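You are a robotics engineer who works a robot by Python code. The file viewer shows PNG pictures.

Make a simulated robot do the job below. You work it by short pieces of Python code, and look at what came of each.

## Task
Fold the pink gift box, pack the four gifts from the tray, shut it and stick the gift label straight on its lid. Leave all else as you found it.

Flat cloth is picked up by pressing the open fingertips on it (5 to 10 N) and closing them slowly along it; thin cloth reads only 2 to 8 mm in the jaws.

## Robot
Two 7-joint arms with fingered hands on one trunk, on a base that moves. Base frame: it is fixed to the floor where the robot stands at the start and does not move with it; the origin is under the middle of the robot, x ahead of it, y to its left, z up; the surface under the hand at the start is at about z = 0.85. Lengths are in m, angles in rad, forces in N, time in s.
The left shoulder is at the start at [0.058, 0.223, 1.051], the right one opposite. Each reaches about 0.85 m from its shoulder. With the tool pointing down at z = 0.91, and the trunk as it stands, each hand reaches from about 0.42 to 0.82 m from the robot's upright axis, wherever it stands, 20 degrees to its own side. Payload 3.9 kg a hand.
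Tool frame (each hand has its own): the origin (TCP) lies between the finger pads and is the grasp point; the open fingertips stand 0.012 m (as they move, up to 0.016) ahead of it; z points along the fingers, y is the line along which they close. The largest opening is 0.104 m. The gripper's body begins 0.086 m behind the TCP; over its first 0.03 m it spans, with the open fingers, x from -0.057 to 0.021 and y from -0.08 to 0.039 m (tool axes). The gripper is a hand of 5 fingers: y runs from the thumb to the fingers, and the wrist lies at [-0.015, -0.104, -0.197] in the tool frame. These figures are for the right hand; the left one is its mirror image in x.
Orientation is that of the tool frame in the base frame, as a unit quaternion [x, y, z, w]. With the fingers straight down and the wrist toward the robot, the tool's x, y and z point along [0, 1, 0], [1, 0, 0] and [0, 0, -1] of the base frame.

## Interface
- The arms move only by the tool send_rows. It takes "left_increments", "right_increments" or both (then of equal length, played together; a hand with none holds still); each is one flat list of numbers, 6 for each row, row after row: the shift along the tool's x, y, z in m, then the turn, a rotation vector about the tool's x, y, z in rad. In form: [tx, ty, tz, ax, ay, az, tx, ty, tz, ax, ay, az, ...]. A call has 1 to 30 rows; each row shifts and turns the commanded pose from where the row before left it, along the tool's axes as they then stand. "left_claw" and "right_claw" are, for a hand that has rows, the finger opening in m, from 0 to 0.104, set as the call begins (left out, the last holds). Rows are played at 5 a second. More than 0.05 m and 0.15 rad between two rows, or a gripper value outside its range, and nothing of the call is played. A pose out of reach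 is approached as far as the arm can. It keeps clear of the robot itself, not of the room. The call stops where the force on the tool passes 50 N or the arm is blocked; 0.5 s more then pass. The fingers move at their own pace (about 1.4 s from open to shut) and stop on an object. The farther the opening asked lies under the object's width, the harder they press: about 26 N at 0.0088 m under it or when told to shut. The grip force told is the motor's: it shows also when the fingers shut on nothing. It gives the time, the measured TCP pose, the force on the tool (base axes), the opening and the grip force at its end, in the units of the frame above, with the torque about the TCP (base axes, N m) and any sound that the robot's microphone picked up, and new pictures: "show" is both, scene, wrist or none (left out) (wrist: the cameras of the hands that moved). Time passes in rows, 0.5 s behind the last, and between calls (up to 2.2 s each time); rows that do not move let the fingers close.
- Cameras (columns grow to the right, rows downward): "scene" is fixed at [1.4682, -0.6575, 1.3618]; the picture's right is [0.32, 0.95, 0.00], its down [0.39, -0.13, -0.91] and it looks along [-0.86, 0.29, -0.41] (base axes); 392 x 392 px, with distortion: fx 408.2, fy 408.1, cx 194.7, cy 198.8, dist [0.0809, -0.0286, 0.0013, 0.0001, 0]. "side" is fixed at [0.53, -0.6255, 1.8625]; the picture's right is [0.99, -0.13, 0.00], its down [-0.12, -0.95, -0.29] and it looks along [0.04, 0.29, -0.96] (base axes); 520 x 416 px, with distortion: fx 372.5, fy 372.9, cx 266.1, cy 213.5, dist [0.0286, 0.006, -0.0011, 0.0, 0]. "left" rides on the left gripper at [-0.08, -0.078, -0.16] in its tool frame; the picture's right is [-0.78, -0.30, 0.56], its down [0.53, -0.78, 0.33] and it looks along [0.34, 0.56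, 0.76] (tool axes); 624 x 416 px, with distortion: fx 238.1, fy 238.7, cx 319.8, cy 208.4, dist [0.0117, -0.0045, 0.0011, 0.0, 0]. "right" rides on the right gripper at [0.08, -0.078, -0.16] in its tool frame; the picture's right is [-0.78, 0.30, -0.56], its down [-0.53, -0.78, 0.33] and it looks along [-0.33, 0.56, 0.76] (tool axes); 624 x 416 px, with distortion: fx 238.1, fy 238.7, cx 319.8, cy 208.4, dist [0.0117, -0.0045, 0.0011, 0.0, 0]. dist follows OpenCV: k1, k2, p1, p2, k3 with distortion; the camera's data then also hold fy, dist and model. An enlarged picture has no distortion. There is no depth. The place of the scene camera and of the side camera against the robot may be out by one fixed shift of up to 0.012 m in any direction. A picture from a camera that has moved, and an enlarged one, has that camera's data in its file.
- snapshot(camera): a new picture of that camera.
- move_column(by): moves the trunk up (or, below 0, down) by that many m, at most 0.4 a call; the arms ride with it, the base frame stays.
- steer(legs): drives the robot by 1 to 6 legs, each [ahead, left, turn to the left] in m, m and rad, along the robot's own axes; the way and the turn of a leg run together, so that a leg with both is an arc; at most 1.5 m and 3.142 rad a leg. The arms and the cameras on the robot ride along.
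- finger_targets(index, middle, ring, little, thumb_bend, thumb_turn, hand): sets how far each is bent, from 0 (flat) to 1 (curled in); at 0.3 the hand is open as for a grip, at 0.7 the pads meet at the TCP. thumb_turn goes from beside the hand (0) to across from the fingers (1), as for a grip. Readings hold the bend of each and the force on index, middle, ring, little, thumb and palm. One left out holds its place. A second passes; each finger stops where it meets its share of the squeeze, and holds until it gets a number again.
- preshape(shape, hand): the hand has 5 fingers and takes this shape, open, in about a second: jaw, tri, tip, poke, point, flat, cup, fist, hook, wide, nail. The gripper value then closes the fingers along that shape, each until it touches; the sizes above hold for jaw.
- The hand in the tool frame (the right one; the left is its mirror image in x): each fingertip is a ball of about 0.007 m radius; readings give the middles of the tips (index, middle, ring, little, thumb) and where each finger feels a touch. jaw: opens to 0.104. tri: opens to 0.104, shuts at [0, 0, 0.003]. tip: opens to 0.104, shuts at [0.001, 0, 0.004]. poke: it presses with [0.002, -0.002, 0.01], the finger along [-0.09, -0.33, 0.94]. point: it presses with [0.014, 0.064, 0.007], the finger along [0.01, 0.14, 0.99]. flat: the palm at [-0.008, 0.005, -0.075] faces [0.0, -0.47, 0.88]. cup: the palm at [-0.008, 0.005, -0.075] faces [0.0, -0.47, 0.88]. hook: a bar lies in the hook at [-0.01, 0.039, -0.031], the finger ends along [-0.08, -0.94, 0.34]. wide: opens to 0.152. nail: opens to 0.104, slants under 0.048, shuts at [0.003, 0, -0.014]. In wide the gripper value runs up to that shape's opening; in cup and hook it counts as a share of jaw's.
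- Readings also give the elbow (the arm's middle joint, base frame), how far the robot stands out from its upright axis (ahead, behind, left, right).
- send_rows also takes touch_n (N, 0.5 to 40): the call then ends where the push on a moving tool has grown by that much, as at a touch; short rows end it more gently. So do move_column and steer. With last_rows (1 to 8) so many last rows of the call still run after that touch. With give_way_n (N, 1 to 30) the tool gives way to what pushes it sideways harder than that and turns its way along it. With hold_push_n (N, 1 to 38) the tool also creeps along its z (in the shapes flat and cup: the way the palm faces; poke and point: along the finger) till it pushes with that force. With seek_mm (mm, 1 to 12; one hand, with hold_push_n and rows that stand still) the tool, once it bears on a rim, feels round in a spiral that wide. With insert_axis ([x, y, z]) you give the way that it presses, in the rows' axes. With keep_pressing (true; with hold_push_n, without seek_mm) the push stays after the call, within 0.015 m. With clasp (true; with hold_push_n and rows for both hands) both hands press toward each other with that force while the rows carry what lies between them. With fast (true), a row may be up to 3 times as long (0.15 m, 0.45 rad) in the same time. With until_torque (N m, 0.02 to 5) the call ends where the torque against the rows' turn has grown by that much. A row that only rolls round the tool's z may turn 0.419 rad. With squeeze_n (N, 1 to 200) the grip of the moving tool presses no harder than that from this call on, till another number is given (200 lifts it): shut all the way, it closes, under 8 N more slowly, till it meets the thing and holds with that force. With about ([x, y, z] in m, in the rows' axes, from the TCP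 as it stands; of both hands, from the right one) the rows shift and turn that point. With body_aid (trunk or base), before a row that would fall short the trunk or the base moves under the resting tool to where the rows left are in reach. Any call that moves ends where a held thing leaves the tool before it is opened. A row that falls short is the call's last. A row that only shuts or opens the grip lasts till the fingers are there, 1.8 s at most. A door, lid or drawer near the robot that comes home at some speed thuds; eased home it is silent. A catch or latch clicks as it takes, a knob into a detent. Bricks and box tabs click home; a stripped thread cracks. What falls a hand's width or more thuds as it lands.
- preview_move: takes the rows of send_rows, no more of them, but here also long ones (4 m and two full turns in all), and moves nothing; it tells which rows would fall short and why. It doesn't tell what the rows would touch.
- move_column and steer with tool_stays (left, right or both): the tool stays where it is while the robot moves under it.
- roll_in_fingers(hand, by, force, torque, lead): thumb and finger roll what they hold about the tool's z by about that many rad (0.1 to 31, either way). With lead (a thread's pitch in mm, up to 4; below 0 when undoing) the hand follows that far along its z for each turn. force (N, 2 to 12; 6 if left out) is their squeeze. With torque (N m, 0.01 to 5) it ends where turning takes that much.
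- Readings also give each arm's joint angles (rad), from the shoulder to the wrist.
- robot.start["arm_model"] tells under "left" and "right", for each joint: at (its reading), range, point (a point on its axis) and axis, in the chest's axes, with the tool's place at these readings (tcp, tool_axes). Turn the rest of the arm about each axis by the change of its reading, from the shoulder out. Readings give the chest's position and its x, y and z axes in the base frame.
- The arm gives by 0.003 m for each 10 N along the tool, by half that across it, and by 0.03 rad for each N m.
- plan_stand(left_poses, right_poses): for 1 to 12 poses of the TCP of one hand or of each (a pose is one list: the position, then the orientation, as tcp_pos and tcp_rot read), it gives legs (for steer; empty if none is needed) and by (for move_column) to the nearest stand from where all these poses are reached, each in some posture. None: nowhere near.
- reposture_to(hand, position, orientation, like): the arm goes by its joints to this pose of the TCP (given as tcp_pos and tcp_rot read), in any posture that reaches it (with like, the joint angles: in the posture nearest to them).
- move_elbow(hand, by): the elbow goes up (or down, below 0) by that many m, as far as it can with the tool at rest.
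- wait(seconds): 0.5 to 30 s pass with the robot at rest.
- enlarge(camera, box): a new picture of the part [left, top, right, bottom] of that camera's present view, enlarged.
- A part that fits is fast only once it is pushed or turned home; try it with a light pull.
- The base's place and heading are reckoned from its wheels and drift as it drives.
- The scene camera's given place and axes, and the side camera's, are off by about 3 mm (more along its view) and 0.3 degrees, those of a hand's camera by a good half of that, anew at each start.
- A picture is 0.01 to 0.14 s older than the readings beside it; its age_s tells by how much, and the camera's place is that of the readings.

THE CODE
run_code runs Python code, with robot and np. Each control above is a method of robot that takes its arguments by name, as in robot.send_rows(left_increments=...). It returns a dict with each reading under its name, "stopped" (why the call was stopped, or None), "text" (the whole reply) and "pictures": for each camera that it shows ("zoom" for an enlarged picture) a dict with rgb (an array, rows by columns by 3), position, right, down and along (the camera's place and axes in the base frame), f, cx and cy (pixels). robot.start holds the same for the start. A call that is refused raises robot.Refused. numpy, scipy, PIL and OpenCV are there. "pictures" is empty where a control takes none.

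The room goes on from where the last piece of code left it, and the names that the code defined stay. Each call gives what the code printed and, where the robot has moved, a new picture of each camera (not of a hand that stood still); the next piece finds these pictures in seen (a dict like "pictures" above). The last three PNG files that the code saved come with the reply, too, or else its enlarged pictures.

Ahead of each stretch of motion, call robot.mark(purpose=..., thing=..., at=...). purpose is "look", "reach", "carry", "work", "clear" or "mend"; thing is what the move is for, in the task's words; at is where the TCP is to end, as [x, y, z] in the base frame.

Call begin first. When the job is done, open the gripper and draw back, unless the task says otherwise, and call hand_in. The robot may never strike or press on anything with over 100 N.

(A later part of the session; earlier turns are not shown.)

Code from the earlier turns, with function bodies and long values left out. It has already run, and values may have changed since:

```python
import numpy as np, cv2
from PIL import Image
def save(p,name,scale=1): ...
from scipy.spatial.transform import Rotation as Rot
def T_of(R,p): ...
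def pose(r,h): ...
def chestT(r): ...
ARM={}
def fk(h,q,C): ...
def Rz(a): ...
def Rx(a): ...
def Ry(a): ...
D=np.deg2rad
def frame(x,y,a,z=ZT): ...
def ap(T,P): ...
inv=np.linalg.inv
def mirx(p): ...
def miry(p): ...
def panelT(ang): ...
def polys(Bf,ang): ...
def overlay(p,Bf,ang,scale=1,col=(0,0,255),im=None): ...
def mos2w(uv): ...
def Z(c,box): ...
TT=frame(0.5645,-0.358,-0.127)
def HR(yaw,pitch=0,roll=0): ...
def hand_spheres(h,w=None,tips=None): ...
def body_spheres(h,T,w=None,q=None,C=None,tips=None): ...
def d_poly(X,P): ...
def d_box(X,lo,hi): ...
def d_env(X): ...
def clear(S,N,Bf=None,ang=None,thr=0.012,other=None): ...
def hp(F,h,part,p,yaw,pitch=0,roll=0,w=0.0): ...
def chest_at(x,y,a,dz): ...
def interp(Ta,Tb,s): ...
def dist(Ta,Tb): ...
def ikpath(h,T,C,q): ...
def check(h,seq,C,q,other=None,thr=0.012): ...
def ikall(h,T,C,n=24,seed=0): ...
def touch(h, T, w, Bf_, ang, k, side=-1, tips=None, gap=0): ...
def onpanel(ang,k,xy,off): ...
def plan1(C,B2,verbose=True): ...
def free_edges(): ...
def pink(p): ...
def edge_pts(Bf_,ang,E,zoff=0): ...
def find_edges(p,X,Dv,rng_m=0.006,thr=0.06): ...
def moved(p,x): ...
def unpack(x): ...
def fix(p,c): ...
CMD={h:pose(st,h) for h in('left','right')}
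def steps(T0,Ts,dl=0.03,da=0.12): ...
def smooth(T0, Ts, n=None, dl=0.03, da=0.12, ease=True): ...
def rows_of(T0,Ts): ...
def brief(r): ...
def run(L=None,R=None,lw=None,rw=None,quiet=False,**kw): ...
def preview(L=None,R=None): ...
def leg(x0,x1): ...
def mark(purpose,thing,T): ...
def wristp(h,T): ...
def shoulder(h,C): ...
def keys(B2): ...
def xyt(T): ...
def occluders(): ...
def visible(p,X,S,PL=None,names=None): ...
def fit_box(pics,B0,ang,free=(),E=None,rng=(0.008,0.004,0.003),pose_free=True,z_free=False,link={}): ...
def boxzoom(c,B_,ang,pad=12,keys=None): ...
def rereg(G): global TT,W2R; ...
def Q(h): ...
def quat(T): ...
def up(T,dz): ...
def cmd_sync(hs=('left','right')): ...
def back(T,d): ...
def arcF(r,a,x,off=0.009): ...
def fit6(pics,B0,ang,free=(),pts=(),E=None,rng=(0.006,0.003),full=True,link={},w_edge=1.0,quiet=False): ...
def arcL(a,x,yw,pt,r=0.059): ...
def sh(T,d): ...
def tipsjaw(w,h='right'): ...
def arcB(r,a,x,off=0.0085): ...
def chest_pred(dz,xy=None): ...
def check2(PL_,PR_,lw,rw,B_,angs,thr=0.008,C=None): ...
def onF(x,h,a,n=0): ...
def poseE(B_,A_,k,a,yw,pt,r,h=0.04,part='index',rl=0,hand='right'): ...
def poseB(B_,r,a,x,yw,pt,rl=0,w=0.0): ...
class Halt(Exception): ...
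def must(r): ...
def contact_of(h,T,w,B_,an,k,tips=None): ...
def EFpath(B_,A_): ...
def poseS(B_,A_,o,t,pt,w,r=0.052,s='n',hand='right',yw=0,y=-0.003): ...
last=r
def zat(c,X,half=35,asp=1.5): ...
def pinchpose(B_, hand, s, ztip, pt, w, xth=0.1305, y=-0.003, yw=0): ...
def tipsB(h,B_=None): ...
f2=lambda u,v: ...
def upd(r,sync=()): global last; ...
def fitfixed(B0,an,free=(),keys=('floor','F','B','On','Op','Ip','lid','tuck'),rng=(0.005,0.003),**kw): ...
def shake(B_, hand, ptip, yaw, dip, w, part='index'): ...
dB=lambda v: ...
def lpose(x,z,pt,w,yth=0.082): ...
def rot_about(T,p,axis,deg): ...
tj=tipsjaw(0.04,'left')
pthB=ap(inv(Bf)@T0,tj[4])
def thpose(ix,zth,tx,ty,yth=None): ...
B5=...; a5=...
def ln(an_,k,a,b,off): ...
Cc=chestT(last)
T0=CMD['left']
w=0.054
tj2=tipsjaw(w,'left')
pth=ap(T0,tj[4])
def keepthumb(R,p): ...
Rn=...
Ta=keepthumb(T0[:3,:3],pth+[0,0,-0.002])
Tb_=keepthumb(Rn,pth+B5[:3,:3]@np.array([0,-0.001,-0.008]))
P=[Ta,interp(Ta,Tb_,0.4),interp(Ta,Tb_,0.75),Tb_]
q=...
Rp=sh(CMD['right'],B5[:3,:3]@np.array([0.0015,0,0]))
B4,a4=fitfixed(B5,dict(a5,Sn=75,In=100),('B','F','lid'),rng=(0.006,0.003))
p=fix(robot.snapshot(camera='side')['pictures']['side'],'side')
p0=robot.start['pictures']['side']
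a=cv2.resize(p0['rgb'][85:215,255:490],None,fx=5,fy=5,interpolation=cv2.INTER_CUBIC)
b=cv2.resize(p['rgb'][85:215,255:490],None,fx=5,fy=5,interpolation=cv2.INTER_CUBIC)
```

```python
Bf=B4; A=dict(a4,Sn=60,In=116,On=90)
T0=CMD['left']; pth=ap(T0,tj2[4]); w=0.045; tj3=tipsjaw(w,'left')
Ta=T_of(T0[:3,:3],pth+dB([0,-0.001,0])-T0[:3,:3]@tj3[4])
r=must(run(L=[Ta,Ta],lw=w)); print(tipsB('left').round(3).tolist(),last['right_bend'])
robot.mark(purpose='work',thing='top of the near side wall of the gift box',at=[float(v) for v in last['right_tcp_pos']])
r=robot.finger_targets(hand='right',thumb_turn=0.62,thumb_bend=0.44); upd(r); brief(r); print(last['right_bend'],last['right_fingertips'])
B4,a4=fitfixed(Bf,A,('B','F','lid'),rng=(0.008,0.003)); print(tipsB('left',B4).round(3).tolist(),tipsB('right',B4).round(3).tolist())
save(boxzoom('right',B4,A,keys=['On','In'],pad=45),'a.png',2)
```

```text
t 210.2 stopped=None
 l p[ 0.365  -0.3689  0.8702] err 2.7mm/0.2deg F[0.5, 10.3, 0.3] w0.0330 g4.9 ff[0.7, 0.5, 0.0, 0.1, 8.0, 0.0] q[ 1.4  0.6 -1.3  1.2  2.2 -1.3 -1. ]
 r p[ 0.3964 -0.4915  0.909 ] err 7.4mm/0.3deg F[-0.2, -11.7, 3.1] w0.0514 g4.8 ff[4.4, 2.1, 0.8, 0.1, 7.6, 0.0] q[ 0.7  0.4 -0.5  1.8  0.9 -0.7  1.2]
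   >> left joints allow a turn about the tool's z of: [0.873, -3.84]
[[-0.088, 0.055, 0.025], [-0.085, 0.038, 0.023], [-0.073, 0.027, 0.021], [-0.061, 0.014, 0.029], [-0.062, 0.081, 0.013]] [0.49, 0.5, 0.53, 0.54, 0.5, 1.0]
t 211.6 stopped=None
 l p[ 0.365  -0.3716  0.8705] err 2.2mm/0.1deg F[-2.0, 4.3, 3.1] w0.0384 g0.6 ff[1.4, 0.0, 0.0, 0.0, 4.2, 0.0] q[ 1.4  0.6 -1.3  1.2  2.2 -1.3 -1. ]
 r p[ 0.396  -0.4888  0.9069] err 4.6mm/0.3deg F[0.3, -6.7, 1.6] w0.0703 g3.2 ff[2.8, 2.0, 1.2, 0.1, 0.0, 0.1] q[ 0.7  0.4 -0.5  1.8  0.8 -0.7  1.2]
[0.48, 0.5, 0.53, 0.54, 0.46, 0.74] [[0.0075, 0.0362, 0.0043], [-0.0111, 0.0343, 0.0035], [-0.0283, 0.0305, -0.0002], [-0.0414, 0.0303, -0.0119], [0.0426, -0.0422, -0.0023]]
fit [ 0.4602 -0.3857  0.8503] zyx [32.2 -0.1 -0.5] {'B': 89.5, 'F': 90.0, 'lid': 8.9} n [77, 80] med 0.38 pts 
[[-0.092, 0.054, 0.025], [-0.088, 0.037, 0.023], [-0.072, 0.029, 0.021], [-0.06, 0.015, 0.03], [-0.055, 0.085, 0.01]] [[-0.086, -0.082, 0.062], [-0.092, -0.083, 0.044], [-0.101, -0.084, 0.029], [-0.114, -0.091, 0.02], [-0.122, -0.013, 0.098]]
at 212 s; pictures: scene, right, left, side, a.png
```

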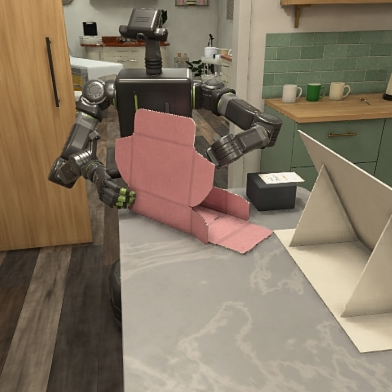

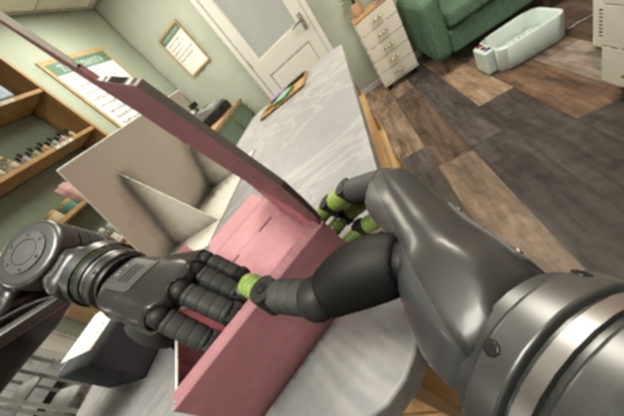

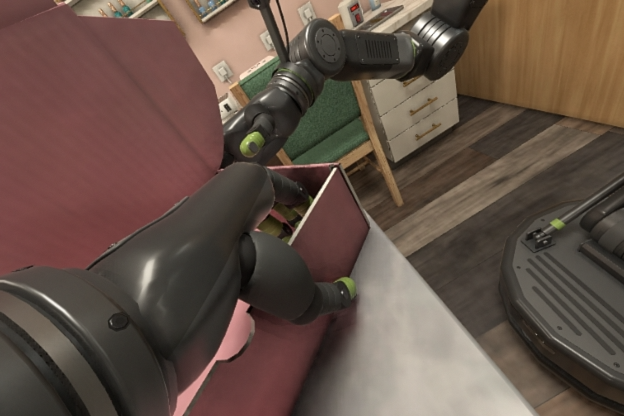

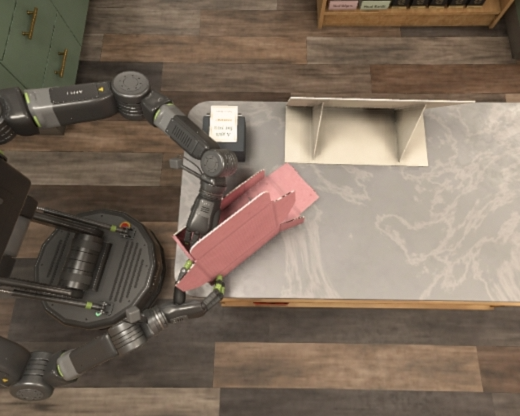

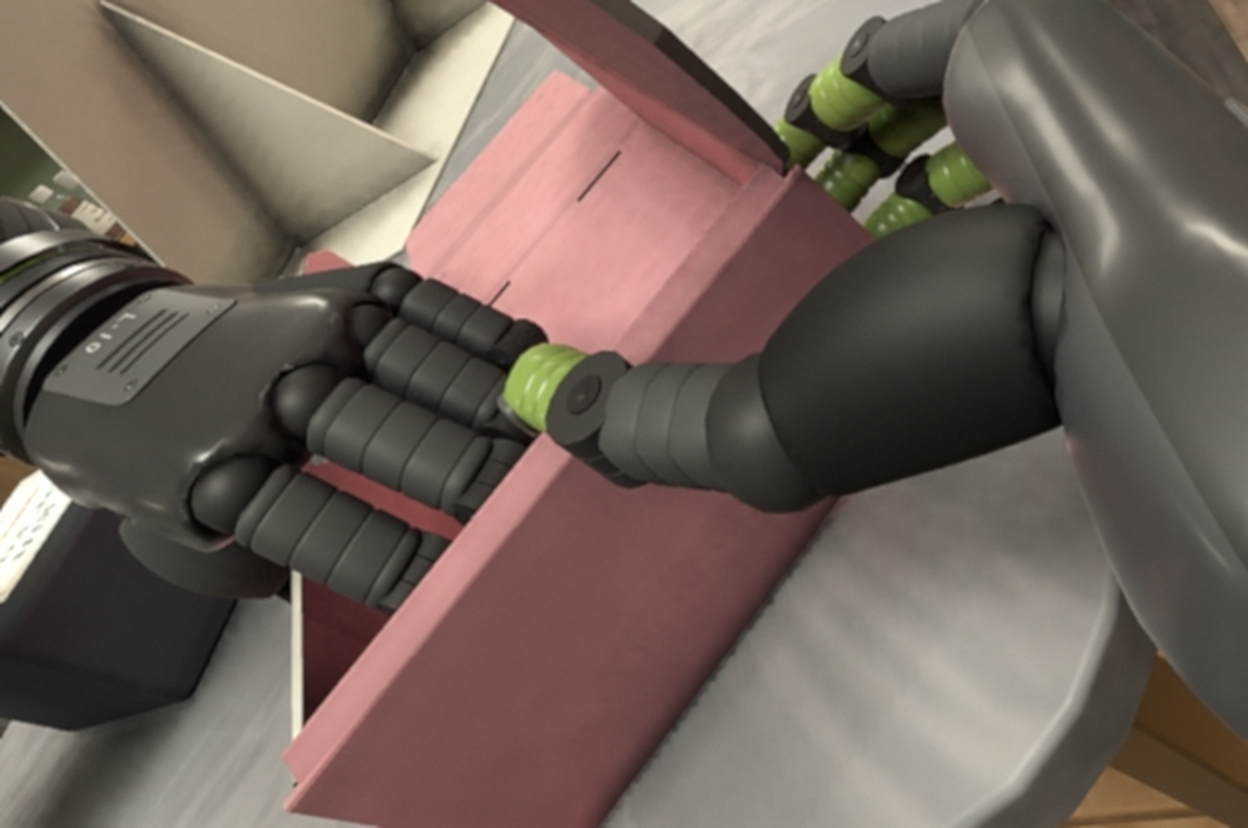

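```python
Bf=B4; A=dict(a4,Sn=55,In=110,On=90)
r=robot.finger_targets(hand='right',thumb_turn=0.58,thumb_bend=0.54); upd(r); brief(r); print(last['right_bend'],last['right_fingertips'])
print(tipsB('left').round(3).tolist(),tipsB('right').round(3).tolist())
save(zat('left',ap(Bf,[-0.115,-0.02,0.085]),45),'a.png',2); save(zat('side',ap(Bf,[-0.115,-0.02,0.085]),22),'b.png',2)
```

```text
t 212.5 stopped=None
 l p[ 0.365  -0.3715  0.8705] err 2.1mm/0.1deg F[-2.5, 4.4, 1.9] w0.0384 g0.8 ff[1.5, 0.0, 0.0, 0.0, 4.2, 0.0] q[ 1.4  0.6 -1.3  1.2  2.2 -1.3 -1. ]
 r p[ 0.3959 -0.4887  0.9069] err 4.5mm/0.3deg F[0.5, -6.5, 0.3] w0.0668 g3.1 ff[2.7, 1.9, 1.0, 0.0, 0.1, 0.1] q[ 0.7  0.4 -0.5  1.8  0.8 -0.7  1.2]
[0.48, 0.49, 0.53, 0.54, 0.53, 0.61] [[0.0075, 0.0362, 0.0043], [-0.0111, 0.0343, 0.0035], [-0.027, 0.0307, 0.0002], [-0.0414, 0.0303, -0.0119], [0.0565, -0.0293, -0.0084]]
[[-0.092, 0.054, 0.025], [-0.088, 0.037, 0.023], [-0.072, 0.029, 0.021], [-0.06, 0.015, 0.03], [-0.055, 0.085, 0.01]] [[-0.086, -0.082, 0.062], [-0.092, -0.083, 0.044], [-0.1, -0.083, 0.03], [-0.114, -0.091, 0.02], [-0.117, -0.025, 0.113]]
at 213 s; pictures: scene, right, side, a.png, b.png
```

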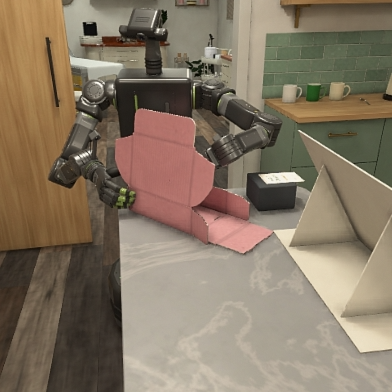

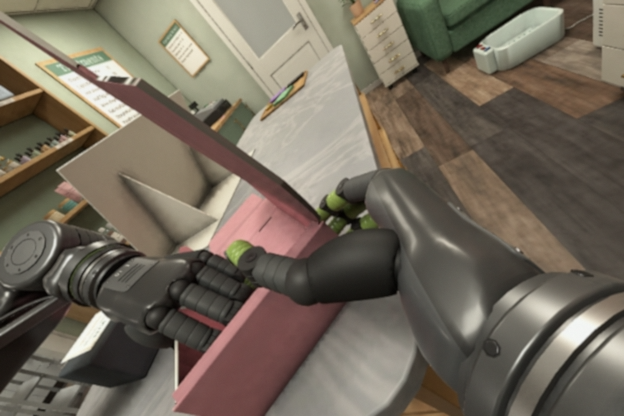

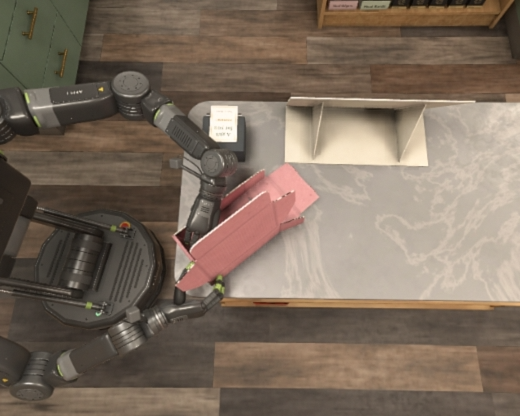

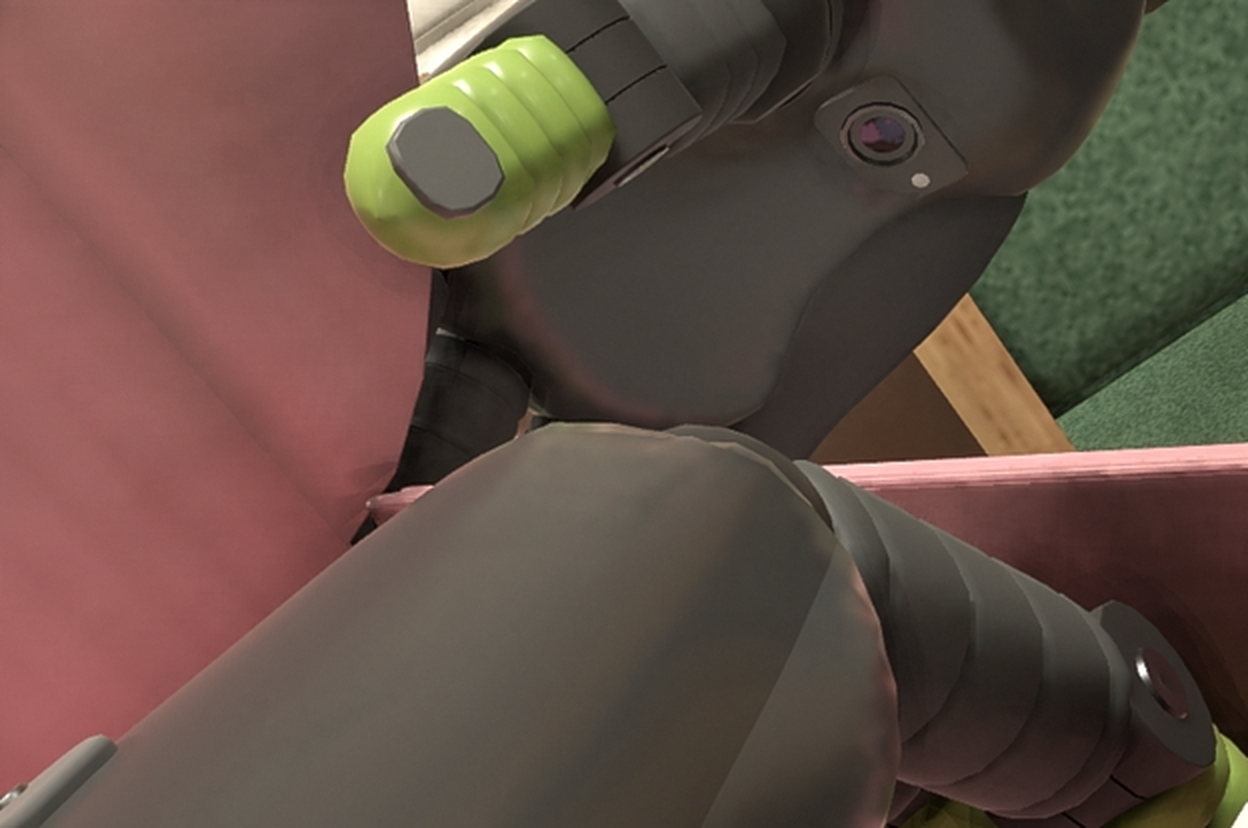

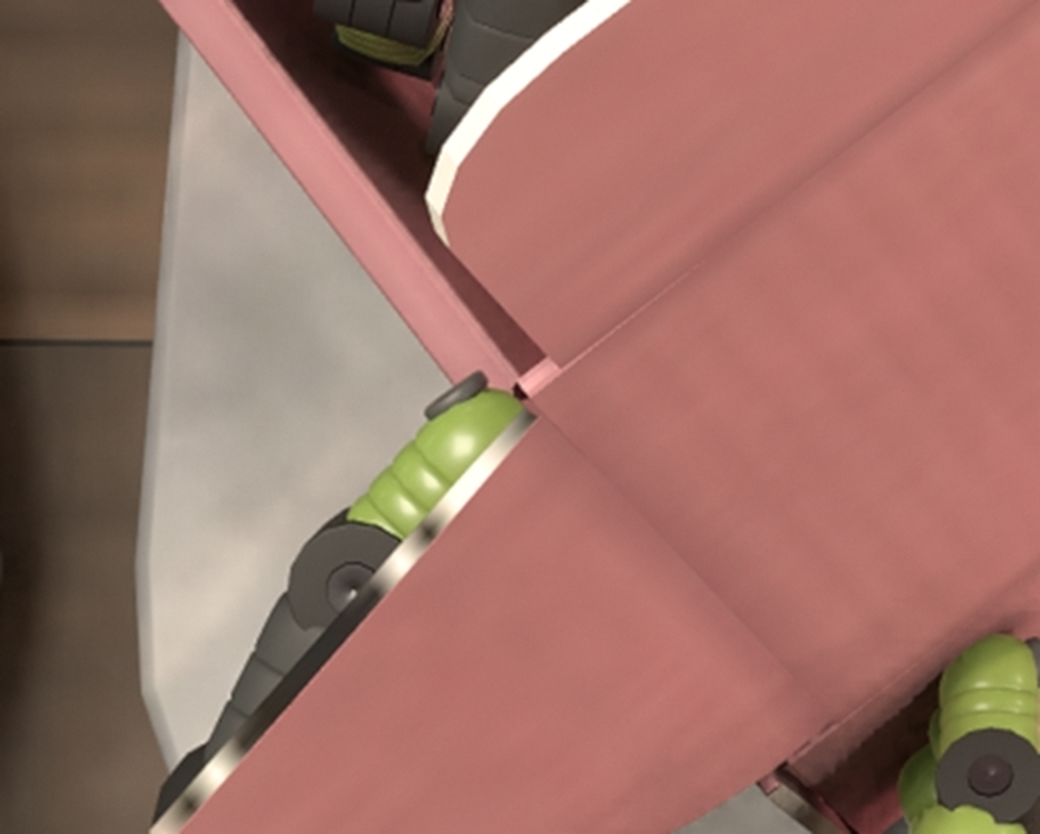

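```python
r=robot.finger_targets(hand='right',thumb_turn=0.77,thumb_bend=0.64); upd(r); brief(r); print(last['right_bend'],last['right_fingertips'],last['right_touch'])
print(tipsB('left').round(3).tolist(),tipsB('right').round(3).tolist())
save(zat('left',ap(Bf,[-0.115,-0.02,0.085]),45),'a.png',1); save(boxzoom('right',Bf,A,keys=['On','In'],pad=15),'b.png',2)
```

```text
t 213.8 stopped=None
 l p[ 0.365  -0.3715  0.8705] err 2.1mm/0.1deg F[-2.7, 5.1, 1.8] w0.0384 g0.1 ff[1.5, 0.0, 0.0, 0.0, 4.2, 0.0] q[ 1.4  0.6 -1.3  1.2  2.2 -1.3 -1. ]
 r p[ 0.396  -0.4885  0.9069] err 4.3mm/0.4deg F[0.3, -6.3, 2.2] w0.0433 g3.5 ff[3.0, 2.0, 1.3, 0.1, 0.9, 0.0] q[ 0.7  0.4 -0.5  1.8  0.8 -0.7  1.2]
[0.48, 0.49, 0.53, 0.54, 0.61, 0.81] [[0.0056, 0.0366, 0.0039], [-0.0111, 0.0343, 0.0035], [-0.027, 0.0307, 0.0002], [-0.0414, 0.0303, -0.0119], [0.0315, -0.0159, -0.0019]] [[0.0073, 0.0306, 0.0058], [-0.011, 0.0287, 0.0061], [-0.0269, 0.0251, 0.0031], None, [0.0243, -0.0171, -0.0011]]
[[-0.092, 0.054, 0.025], [-0.088, 0.037, 0.023], [-0.072, 0.029, 0.021], [-0.06, 0.015, 0.03], [-0.055, 0.085, 0.01]] [[-0.086, -0.082, 0.06], [-0.092, -0.083, 0.044], [-0.1, -0.083, 0.03], [-0.114, -0.091, 0.019], [-0.111, -0.036, 0.087]]
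at 214 s; pictures: scene, right, side, a.png, b.png
```

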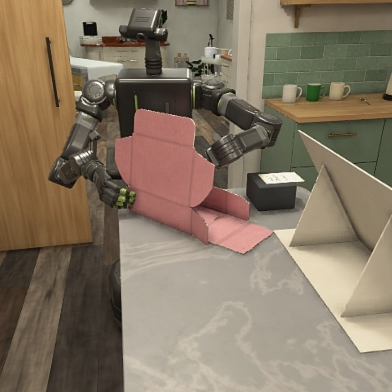

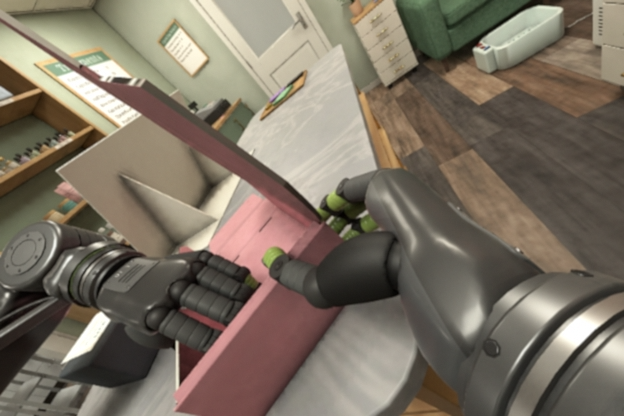

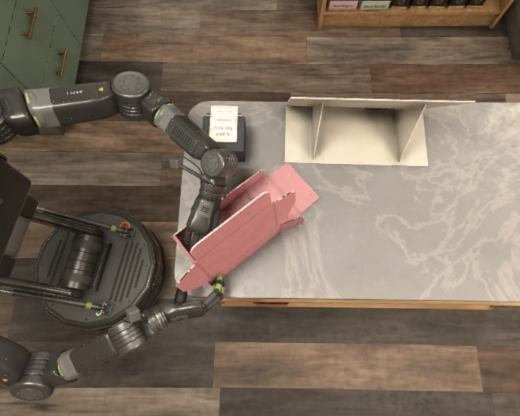

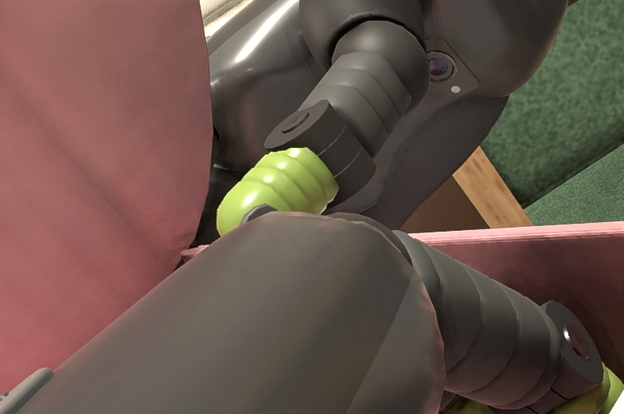

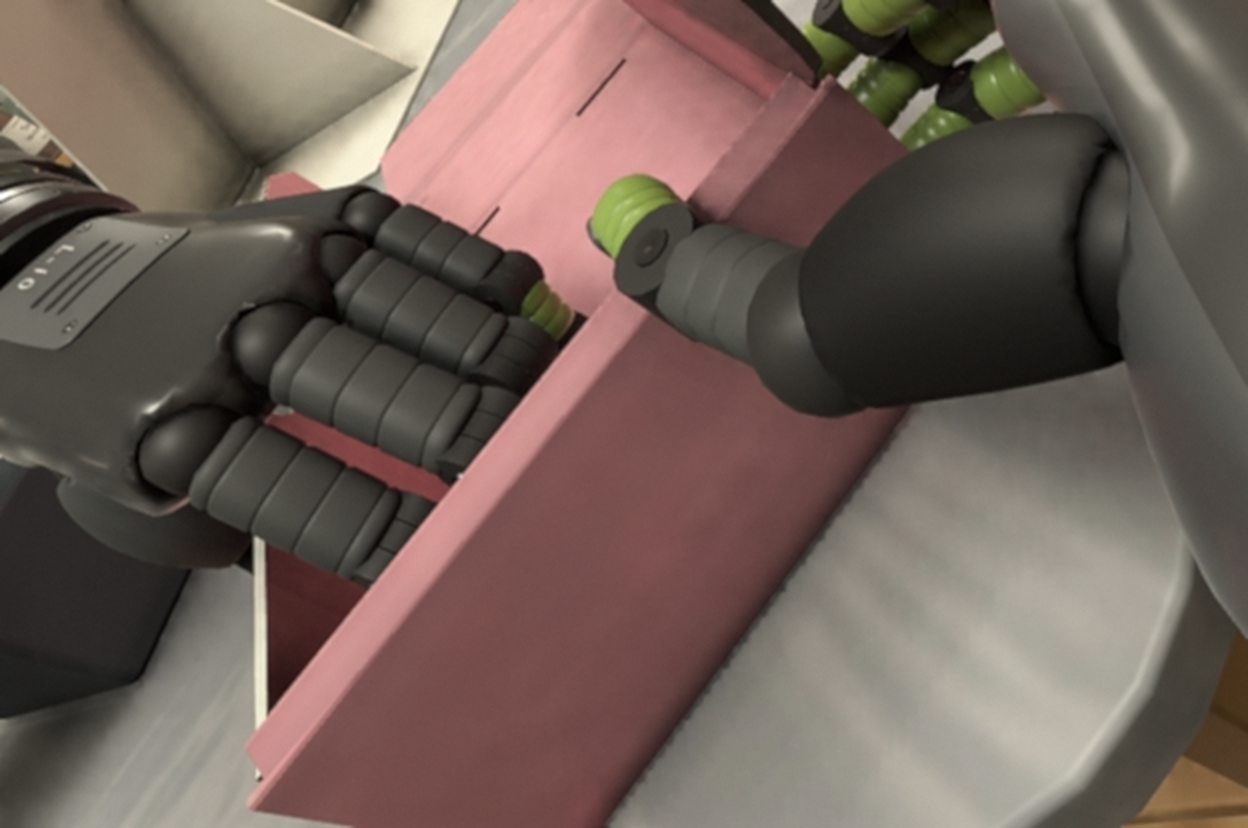

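```python
T0=CMD['right']; pidx=ap(T0,last['right_fingertips'][0]); tth=np.array(last['right_fingertips'][4])
def rpress(deg,dz):
    for s in (1,-1):
        T=rot_about(T0,pidx,Bf[:3,0],s*deg)
        if ap(T,tth)[2]<=ap(T0,tth)[2]+1e-6: return up(T,-dz)
for a_,d_ in ((3,0.003),(8,0.008)):
    T=rpress(a_,d_); print(ap(inv(Bf)@T,last['right_fingertips']).round(3).tolist())
mark('work','top of the near side wall of the gift box',rpress(8,0.008))
r=must(run(R=[rpress(2,0.002),rpress(4,0.004)])); print(tipsB('right').round(3).tolist())
TL0=CMD['left']; pth=ap(TL0,tj3[4]); w=0.056; tj2=tipsjaw(w,'left'); Ta=T_of(TL0[:3,:3],pth+dB([0,0.0005,0])-TL0[:3,:3]@tj2[4])
r=must(run(L=[Ta]*5,R=[rpress(4,0.004),rpress(4,0.004),rpress(5.5,0.0055),rpress(7,0.007),rpress(8,0.008)],lw=w))
B4,a4=fitfixed(Bf,A,('B','F','lid'),rng=(0.008,0.003)); print(tipsB('left',B4).round(3).tolist(),tipsB('right',B4).round(3).tolist())
p=zat('left',ap(B4,[-0.115,0.075,0.07]),22); save(p,'a.png',2)
```

```text
[[-0.083, -0.079, 0.058], [-0.089, -0.08, 0.042], [-0.097, -0.082, 0.027], [-0.111, -0.09, 0.017], [-0.108, -0.032, 0.082]]
[[-0.083, -0.079, 0.053], [-0.089, -0.082, 0.037], [-0.097, -0.084, 0.023], [-0.111, -0.093, 0.013], [-0.108, -0.03, 0.073]]
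t 214.5 stopped=stopped in row 2 (right hand): the held thing left the tool; the commanded pose is now the measured one
 l p[ 0.3662 -0.371   0.8719] err 2.1mm/0.2deg F[-0.2, 2.2, 0.6] w0.0380 g1.0 ff[1.3, 0.1, 0.0, 0.1, 2.8, 0.0] q[ 1.4  0.6 -1.3  1.2  2.2 -1.3 -1. ]
 r p[ 0.3965 -0.4893  0.907 ] err 7.5mm/4.1deg F[2.4, -3.2, 2.0] w0.0444 g2.0 ff[1.2, 0.3, 0.0, 0.0, 2.7, 0.1] q[ 0.7  0.4 -0.5  1.8  0.8 -0.7  1.2]
   >> right joints allow a turn about the tool's z of: [2.618, -0.349]
   >> stopped in row 2 (right hand): the held thing left the tool; the commanded pose is now the measured one
Traceback (most recent call last):
  File "code110", line 9, in <module>
    r=must(run(R=[rpress(2,0.002),rpress(4,0.004)])); print(tipsB('right').round(3).tolist())
  File "code63", line 4, in must
    if r['stopped']: raise Halt(r['stopped'])
                     ^^^^^^^^^^^^^^^^^^^^^^^^
Halt: stopped in row 2 (right hand): the held thing left the tool; the commanded pose is now the measured one
at 215 s; pictures: scene, side
```

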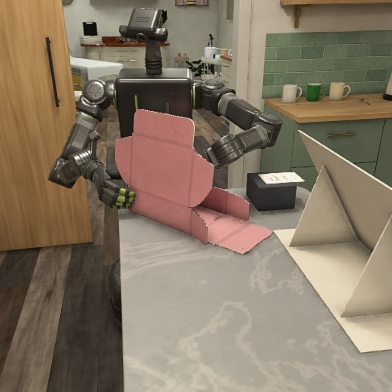

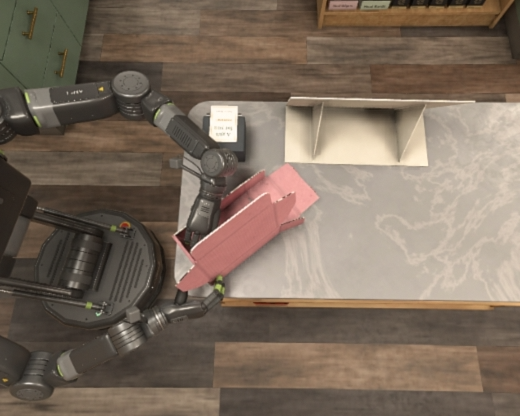

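```python
cmd_sync(); print(tipsB('left').round(3).tolist(),tipsB('right').round(3).tolist())
T0=CMD['right']
rp=lambda dz:sh(T0,dB([0.001,0.003,0])*min(1,dz/0.004)+[0,0,-dz])
r=must(run(R=[rp(0.003),rp(0.006)])); print(tipsB('right').round(3).tolist())
TL0=CMD['left']; pth=ap(TL0,last['left_fingertips'][4]); w=0.056; tj2=tipsjaw(w,'left'); Ta=T_of(TL0[:3,:3],pth+dB([0,-0.001,0])-TL0[:3,:3]@tj2[4])
print(ap(inv(Bf)@Ta,tj2).round(3).tolist())
r=must(run(L=[Ta]*5,R=[rp(0.006),rp(0.007),rp(0.010),rp(0.013),rp(0.016)],lw=w))
B4,a4=fitfixed(Bf,A,('B','F','lid'),rng=(0.008,0.003)); print(tipsB('left',B4).round(3).tolist(),tipsB('right',B4).round(3).tolist())
p=zat('left',ap(B4,[-0.115,0.075,0.07]),22); save(p,'a.png',2)
```

```text
left cmd-meas [-1.7  1.1  1.3]
right cmd-meas [-0.3  1.6  0.6]
[[-0.092, 0.053, 0.027], [-0.086, 0.037, 0.024], [-0.07, 0.029, 0.022], [-0.059, 0.015, 0.031], [-0.053, 0.083, 0.011]] [[-0.087, -0.082, 0.06], [-0.092, -0.082, 0.045], [-0.101, -0.082, 0.03], [-0.114, -0.092, 0.02], [-0.111, -0.032, 0.085]]
t 215.4 stopped=stopped in row 2 (right hand): the held thing left the tool; the commanded pose is now the measured one
 l p[ 0.3642 -0.3702  0.8722] err 1.1mm/0.3deg F[-0.4, 2.0, 1.0] w0.0380 g0.3 ff[1.3, 0.0, 0.0, 0.1, 2.9, 0.0] q[ 1.5  0.6 -1.3  1.2  2.2 -1.3 -1. ]
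 r p[ 0.396  -0.4892  0.9065] err 6.7mm/0.2deg F[0.2, -2.8, 0.9] w0.0436 g2.8 ff[1.6, 0.6, 0.2, 0.1, 3.0, 0.0] q[ 0.7  0.4 -0.5  1.8  0.8 -0.7  1.2]
   >> right joints allow a turn about the tool's z of: [2.618, -0.349]
   >> stopped in row 2 (right hand): the held thing left the tool; the commanded pose is now the measured one
Traceback (most recent call last):
  File "code111", line 4, in <module>
    r=must(run(R=[rp(0.003),rp(0.006)])); print(tipsB('right').round(3).tolist())
  File "code63", line 4, in must
    if r['stopped']: raise Halt(r['stopped'])
                     ^^^^^^^^^^^^^^^^^^^^^^^^
Halt: stopped in row 2 (right hand): the held thing left the tool; the commanded pose is now the measured one
at 215 s; pictures: scene, side
```

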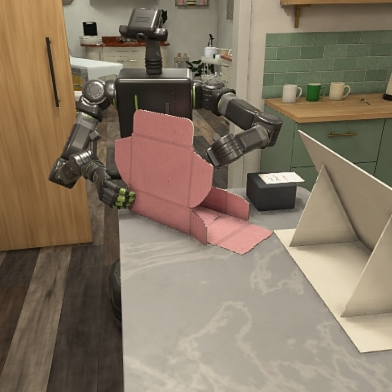

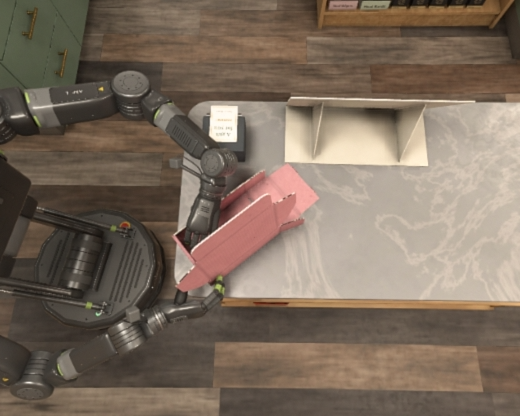

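```python
cmd_sync(); print(tipsB('left').round(3).tolist(),tipsB('right').round(3).tolist())
TL0=CMD['left']; pth=ap(TL0,last['left_fingertips'][4]); w=0.052; tj2=tipsjaw(w,'left'); Ta=T_of(TL0[:3,:3],pth+dB([0,-0.002,0])-TL0[:3,:3]@tj2[4])
print(ap(inv(Bf)@Ta,tj2).round(3).tolist())
r=run(L=[Ta]*2,lw=w); print(tipsB('left').round(3).tolist(),tipsB('right').round(3).tolist())
r=robot.finger_targets(hand='right',thumb_turn=0.95,thumb_bend=0.66); upd(r); brief(r); print(last['right_bend'],last['right_touch'])
B4,a4=fitfixed(Bf,A,('B','F','lid'),rng=(0.008,0.003)); print(tipsB('left',B4).round(3).tolist(),tipsB('right',B4).round(3).tolist())
p=zat('left',ap(B4,[-0.115,0.075,0.07]),22); save(p,'a.png',2)
```

```text
left cmd-meas [0.3 0.9 0.9]
right cmd-meas [0.4 0.4 0.4]
[[-0.093, 0.054, 0.027], [-0.088, 0.039, 0.025], [-0.072, 0.03, 0.023], [-0.06, 0.016, 0.032], [-0.055, 0.085, 0.012]] [[-0.087, -0.083, 0.06], [-0.092, -0.083, 0.044], [-0.101, -0.084, 0.029], [-0.114, -0.091, 0.019], [-0.11, -0.033, 0.084]]
[[-0.106, 0.045, 0.032], [-0.096, 0.032, 0.028], [-0.086, 0.018, 0.028], [-0.072, 0.007, 0.036], [-0.054, 0.083, 0.013]]
t 216.4 stopped=stopped in row 2 (right hand): the held thing left the tool; the commanded pose is now the measured one
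 l p[ 0.3624 -0.3726  0.8712] err 3.6mm/0.2deg F[-0.6, 3.0, -0.1] w0.0509 g0.1 ff[2.5, 0.0, 0.0, 0.1, 2.9, 0.0] q[ 1.4  0.6 -1.3  1.2  2.2 -1.3 -1. ]
 r p[ 0.3966 -0.4906  0.9073] err 1.9mm/0.2deg F[0.8, -2.2, 1.5] w0.0436 g1.7 ff[1.5, 0.6, 0.2, 0.0, 1.5, 0.1] q[ 0.7  0.4 -0.5  1.8  0.8 -0.7  1.2]
   >> left joints allow a turn about the tool's z of: [0.873, -3.84]
   >> stopped in row 2 (right hand): the held thing left the tool; the commanded pose is now the measured one
[[-0.104, 0.047, 0.028], [-0.094, 0.034, 0.025], [-0.084, 0.021, 0.025], [-0.072, 0.007, 0.034], [-0.053, 0.085, 0.01]] [[-0.087, -0.082, 0.063], [-0.092, -0.084, 0.045], [-0.101, -0.086, 0.03], [-0.115, -0.093, 0.02], [-0.111, -0.036, 0.086]]
t 217.8 stopped=None
 l p[ 0.3621 -0.3721  0.8714] err 0.6mm/0.0deg F[-0.5, 3.1, 0.5] w0.0531 g0.0 ff[1.3, 0.0, 0.0, 0.1, 2.6, 0.1] q[ 1.4  0.6 -1.3  1.2  2.2 -1.3 -1. ]
 r p[ 0.395  -0.4895  0.9135] err 6.8mm/0.5deg F[-2.1, 0.2, 11.7] w0.0330 g8.8 ff[2.2, 1.6, 1.3, 0.0, 13.9, 0.0] q[ 0.7  0.4 -0.5  1.8  0.8 -0.7  1.2]
[0.47, 0.49, 0.52, 0.54, 0.62, 0.9] [[0.0061, 0.0322, 0.0066], [-0.0105, 0.0297, 0.0075], [-0.0267, 0.0262, 0.0028], None, [0.0145, -0.0111, -0.0021]]
fit [ 0.4574 -0.3871  0.8503] zyx [32.9 -0.1 -0.5] {'B': 88.1, 'F': 88.8, 'lid': 10.7} n [71, 79] med 0.49 pts 
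[[-0.101, 0.047, 0.029], [-0.091, 0.035, 0.025], [-0.08, 0.021, 0.025], [-0.068, 0.008, 0.034], [-0.047, 0.086, 0.009]] [[-0.085, -0.083, 0.068], [-0.091, -0.083, 0.051], [-0.099, -0.083, 0.035], [-0.113, -0.09, 0.026], [-0.107, -0.042, 0.083]]
at 218 s; pictures: scene, right, left, side, a.png
```

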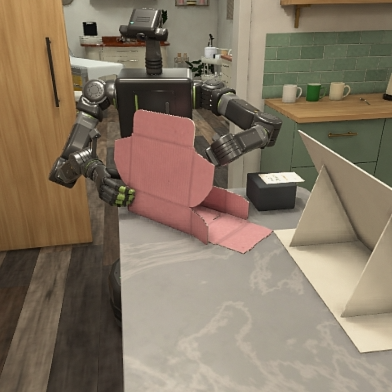

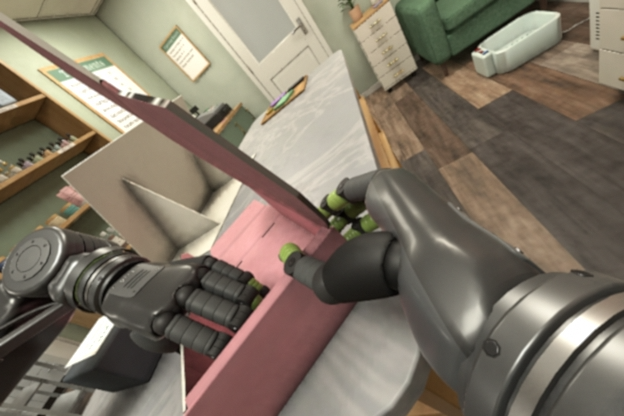

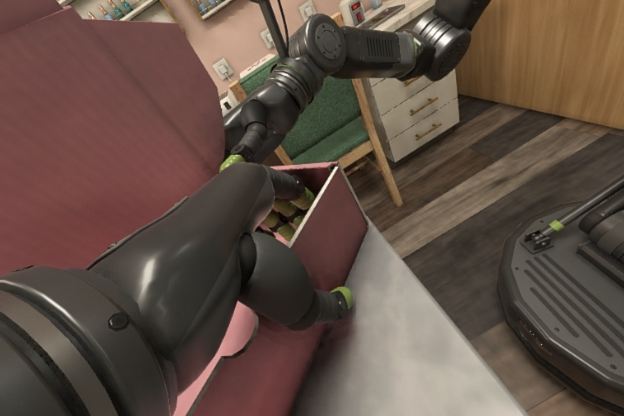

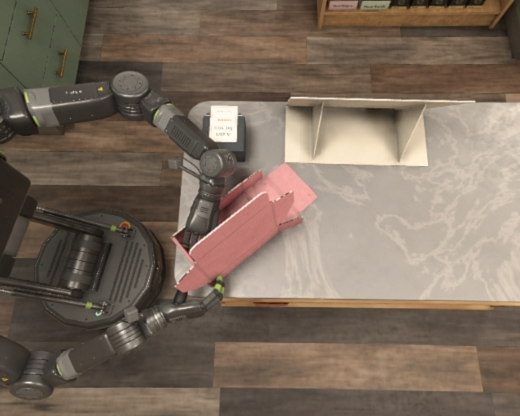

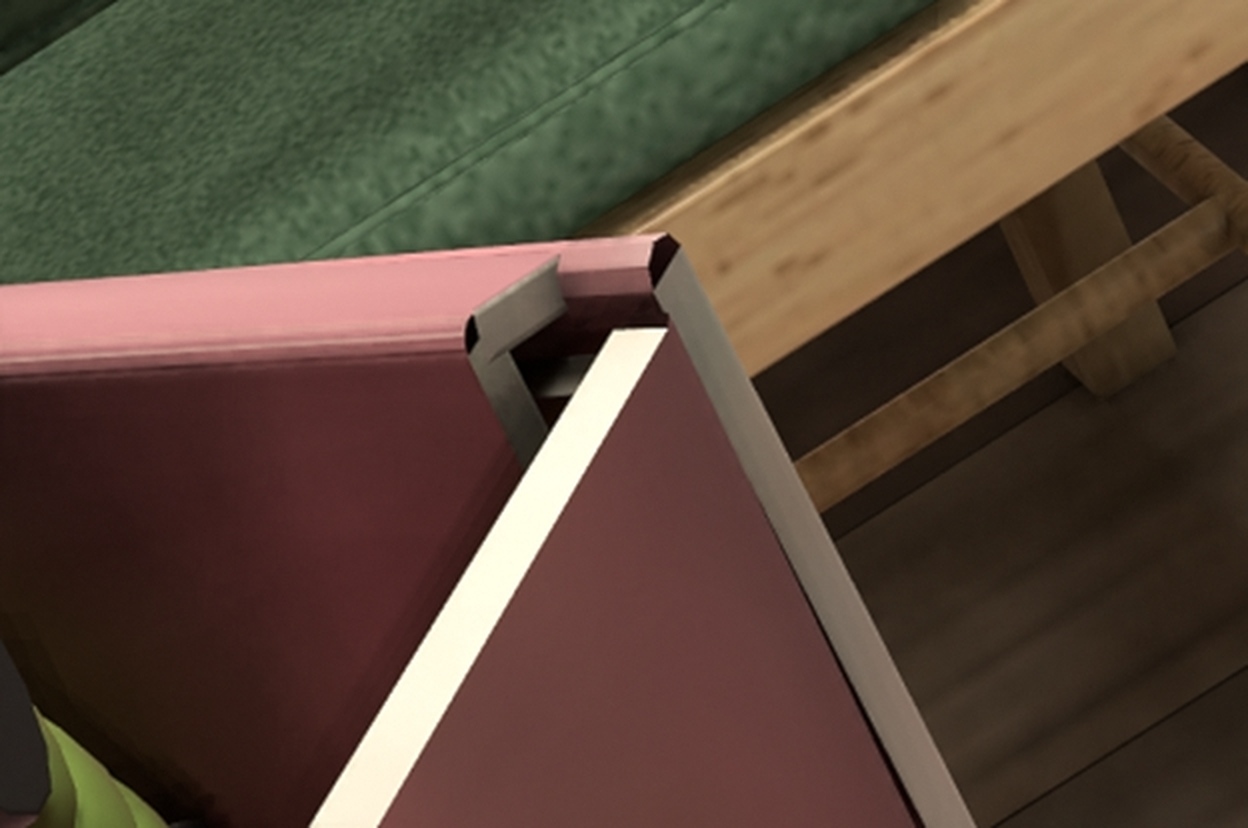

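```python
Bf=B4
TL0=CMD['left']; pth=ap(TL0,last['left_fingertips'][4]); w=0.070; tj2=tipsjaw(w,'left'); Ta=T_of(TL0[:3,:3],pth+dB([0,-0.002,0])-TL0[:3,:3]@tj2[4])
print(ap(inv(Bf)@Ta,tj2).round(3).tolist())
mark('work','near inner wall of the gift box',Ta)
r=run(L=[Ta]*2,lw=w)
B4,a4=fitfixed(Bf,A,('B','F','lid'),rng=(0.008,0.003)); print(tipsB('left',B4).round(3).tolist(),tipsB('right',B4).round(3).tolist())
p=zat('left',ap(B4,[-0.115,0.075,0.07]),22); save(p,'a.png',2)
```

```text
[[-0.113, 0.035, 0.033], [-0.103, 0.021, 0.029], [-0.092, 0.007, 0.029], [-0.078, -0.004, 0.04], [-0.047, 0.083, 0.009]]
t 218.8 stopped=None
 l p[ 0.3623 -0.3777  0.8767] err 5.5mm/0.5deg F[0.1, 7.0, 1.4] w0.0719 g1.8 ff[7.7, 0.0, 0.1, 0.1, 6.8, 0.0] q[ 1.5  0.6 -1.3  1.2  2.2 -1.3 -1. ]
 r p[ 0.3961 -0.4925  0.9139] err 7.9mm/0.6deg F[1.7, -4.6, 12.6] w0.0282 g10.9 ff[2.5, 2.0, 2.1, 0.1, 14.0, 0.0] q[ 0.7  0.4 -0.5  1.8  0.8 -0.7  1.2]
   >> left joints allow a turn about the tool's z of: [0.873, -3.84]
fit [ 0.4522 -0.3877  0.8503] zyx [36.  -0.1 -0.5] {'B': 87.1, 'F': 91.5, 'lid': 11.8} n [67, 78] med 0.74 pts 
[[-0.102, 0.042, 0.036], [-0.094, 0.027, 0.033], [-0.084, 0.013, 0.033], [-0.071, 0.0, 0.042], [-0.035, 0.088, 0.012]] [[-0.086, -0.084, 0.069], [-0.092, -0.084, 0.051], [-0.1, -0.083, 0.036], [-0.114, -0.089, 0.027], [-0.104, -0.048, 0.083]]
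at 219 s; pictures: scene, right, left, side, a.png
```

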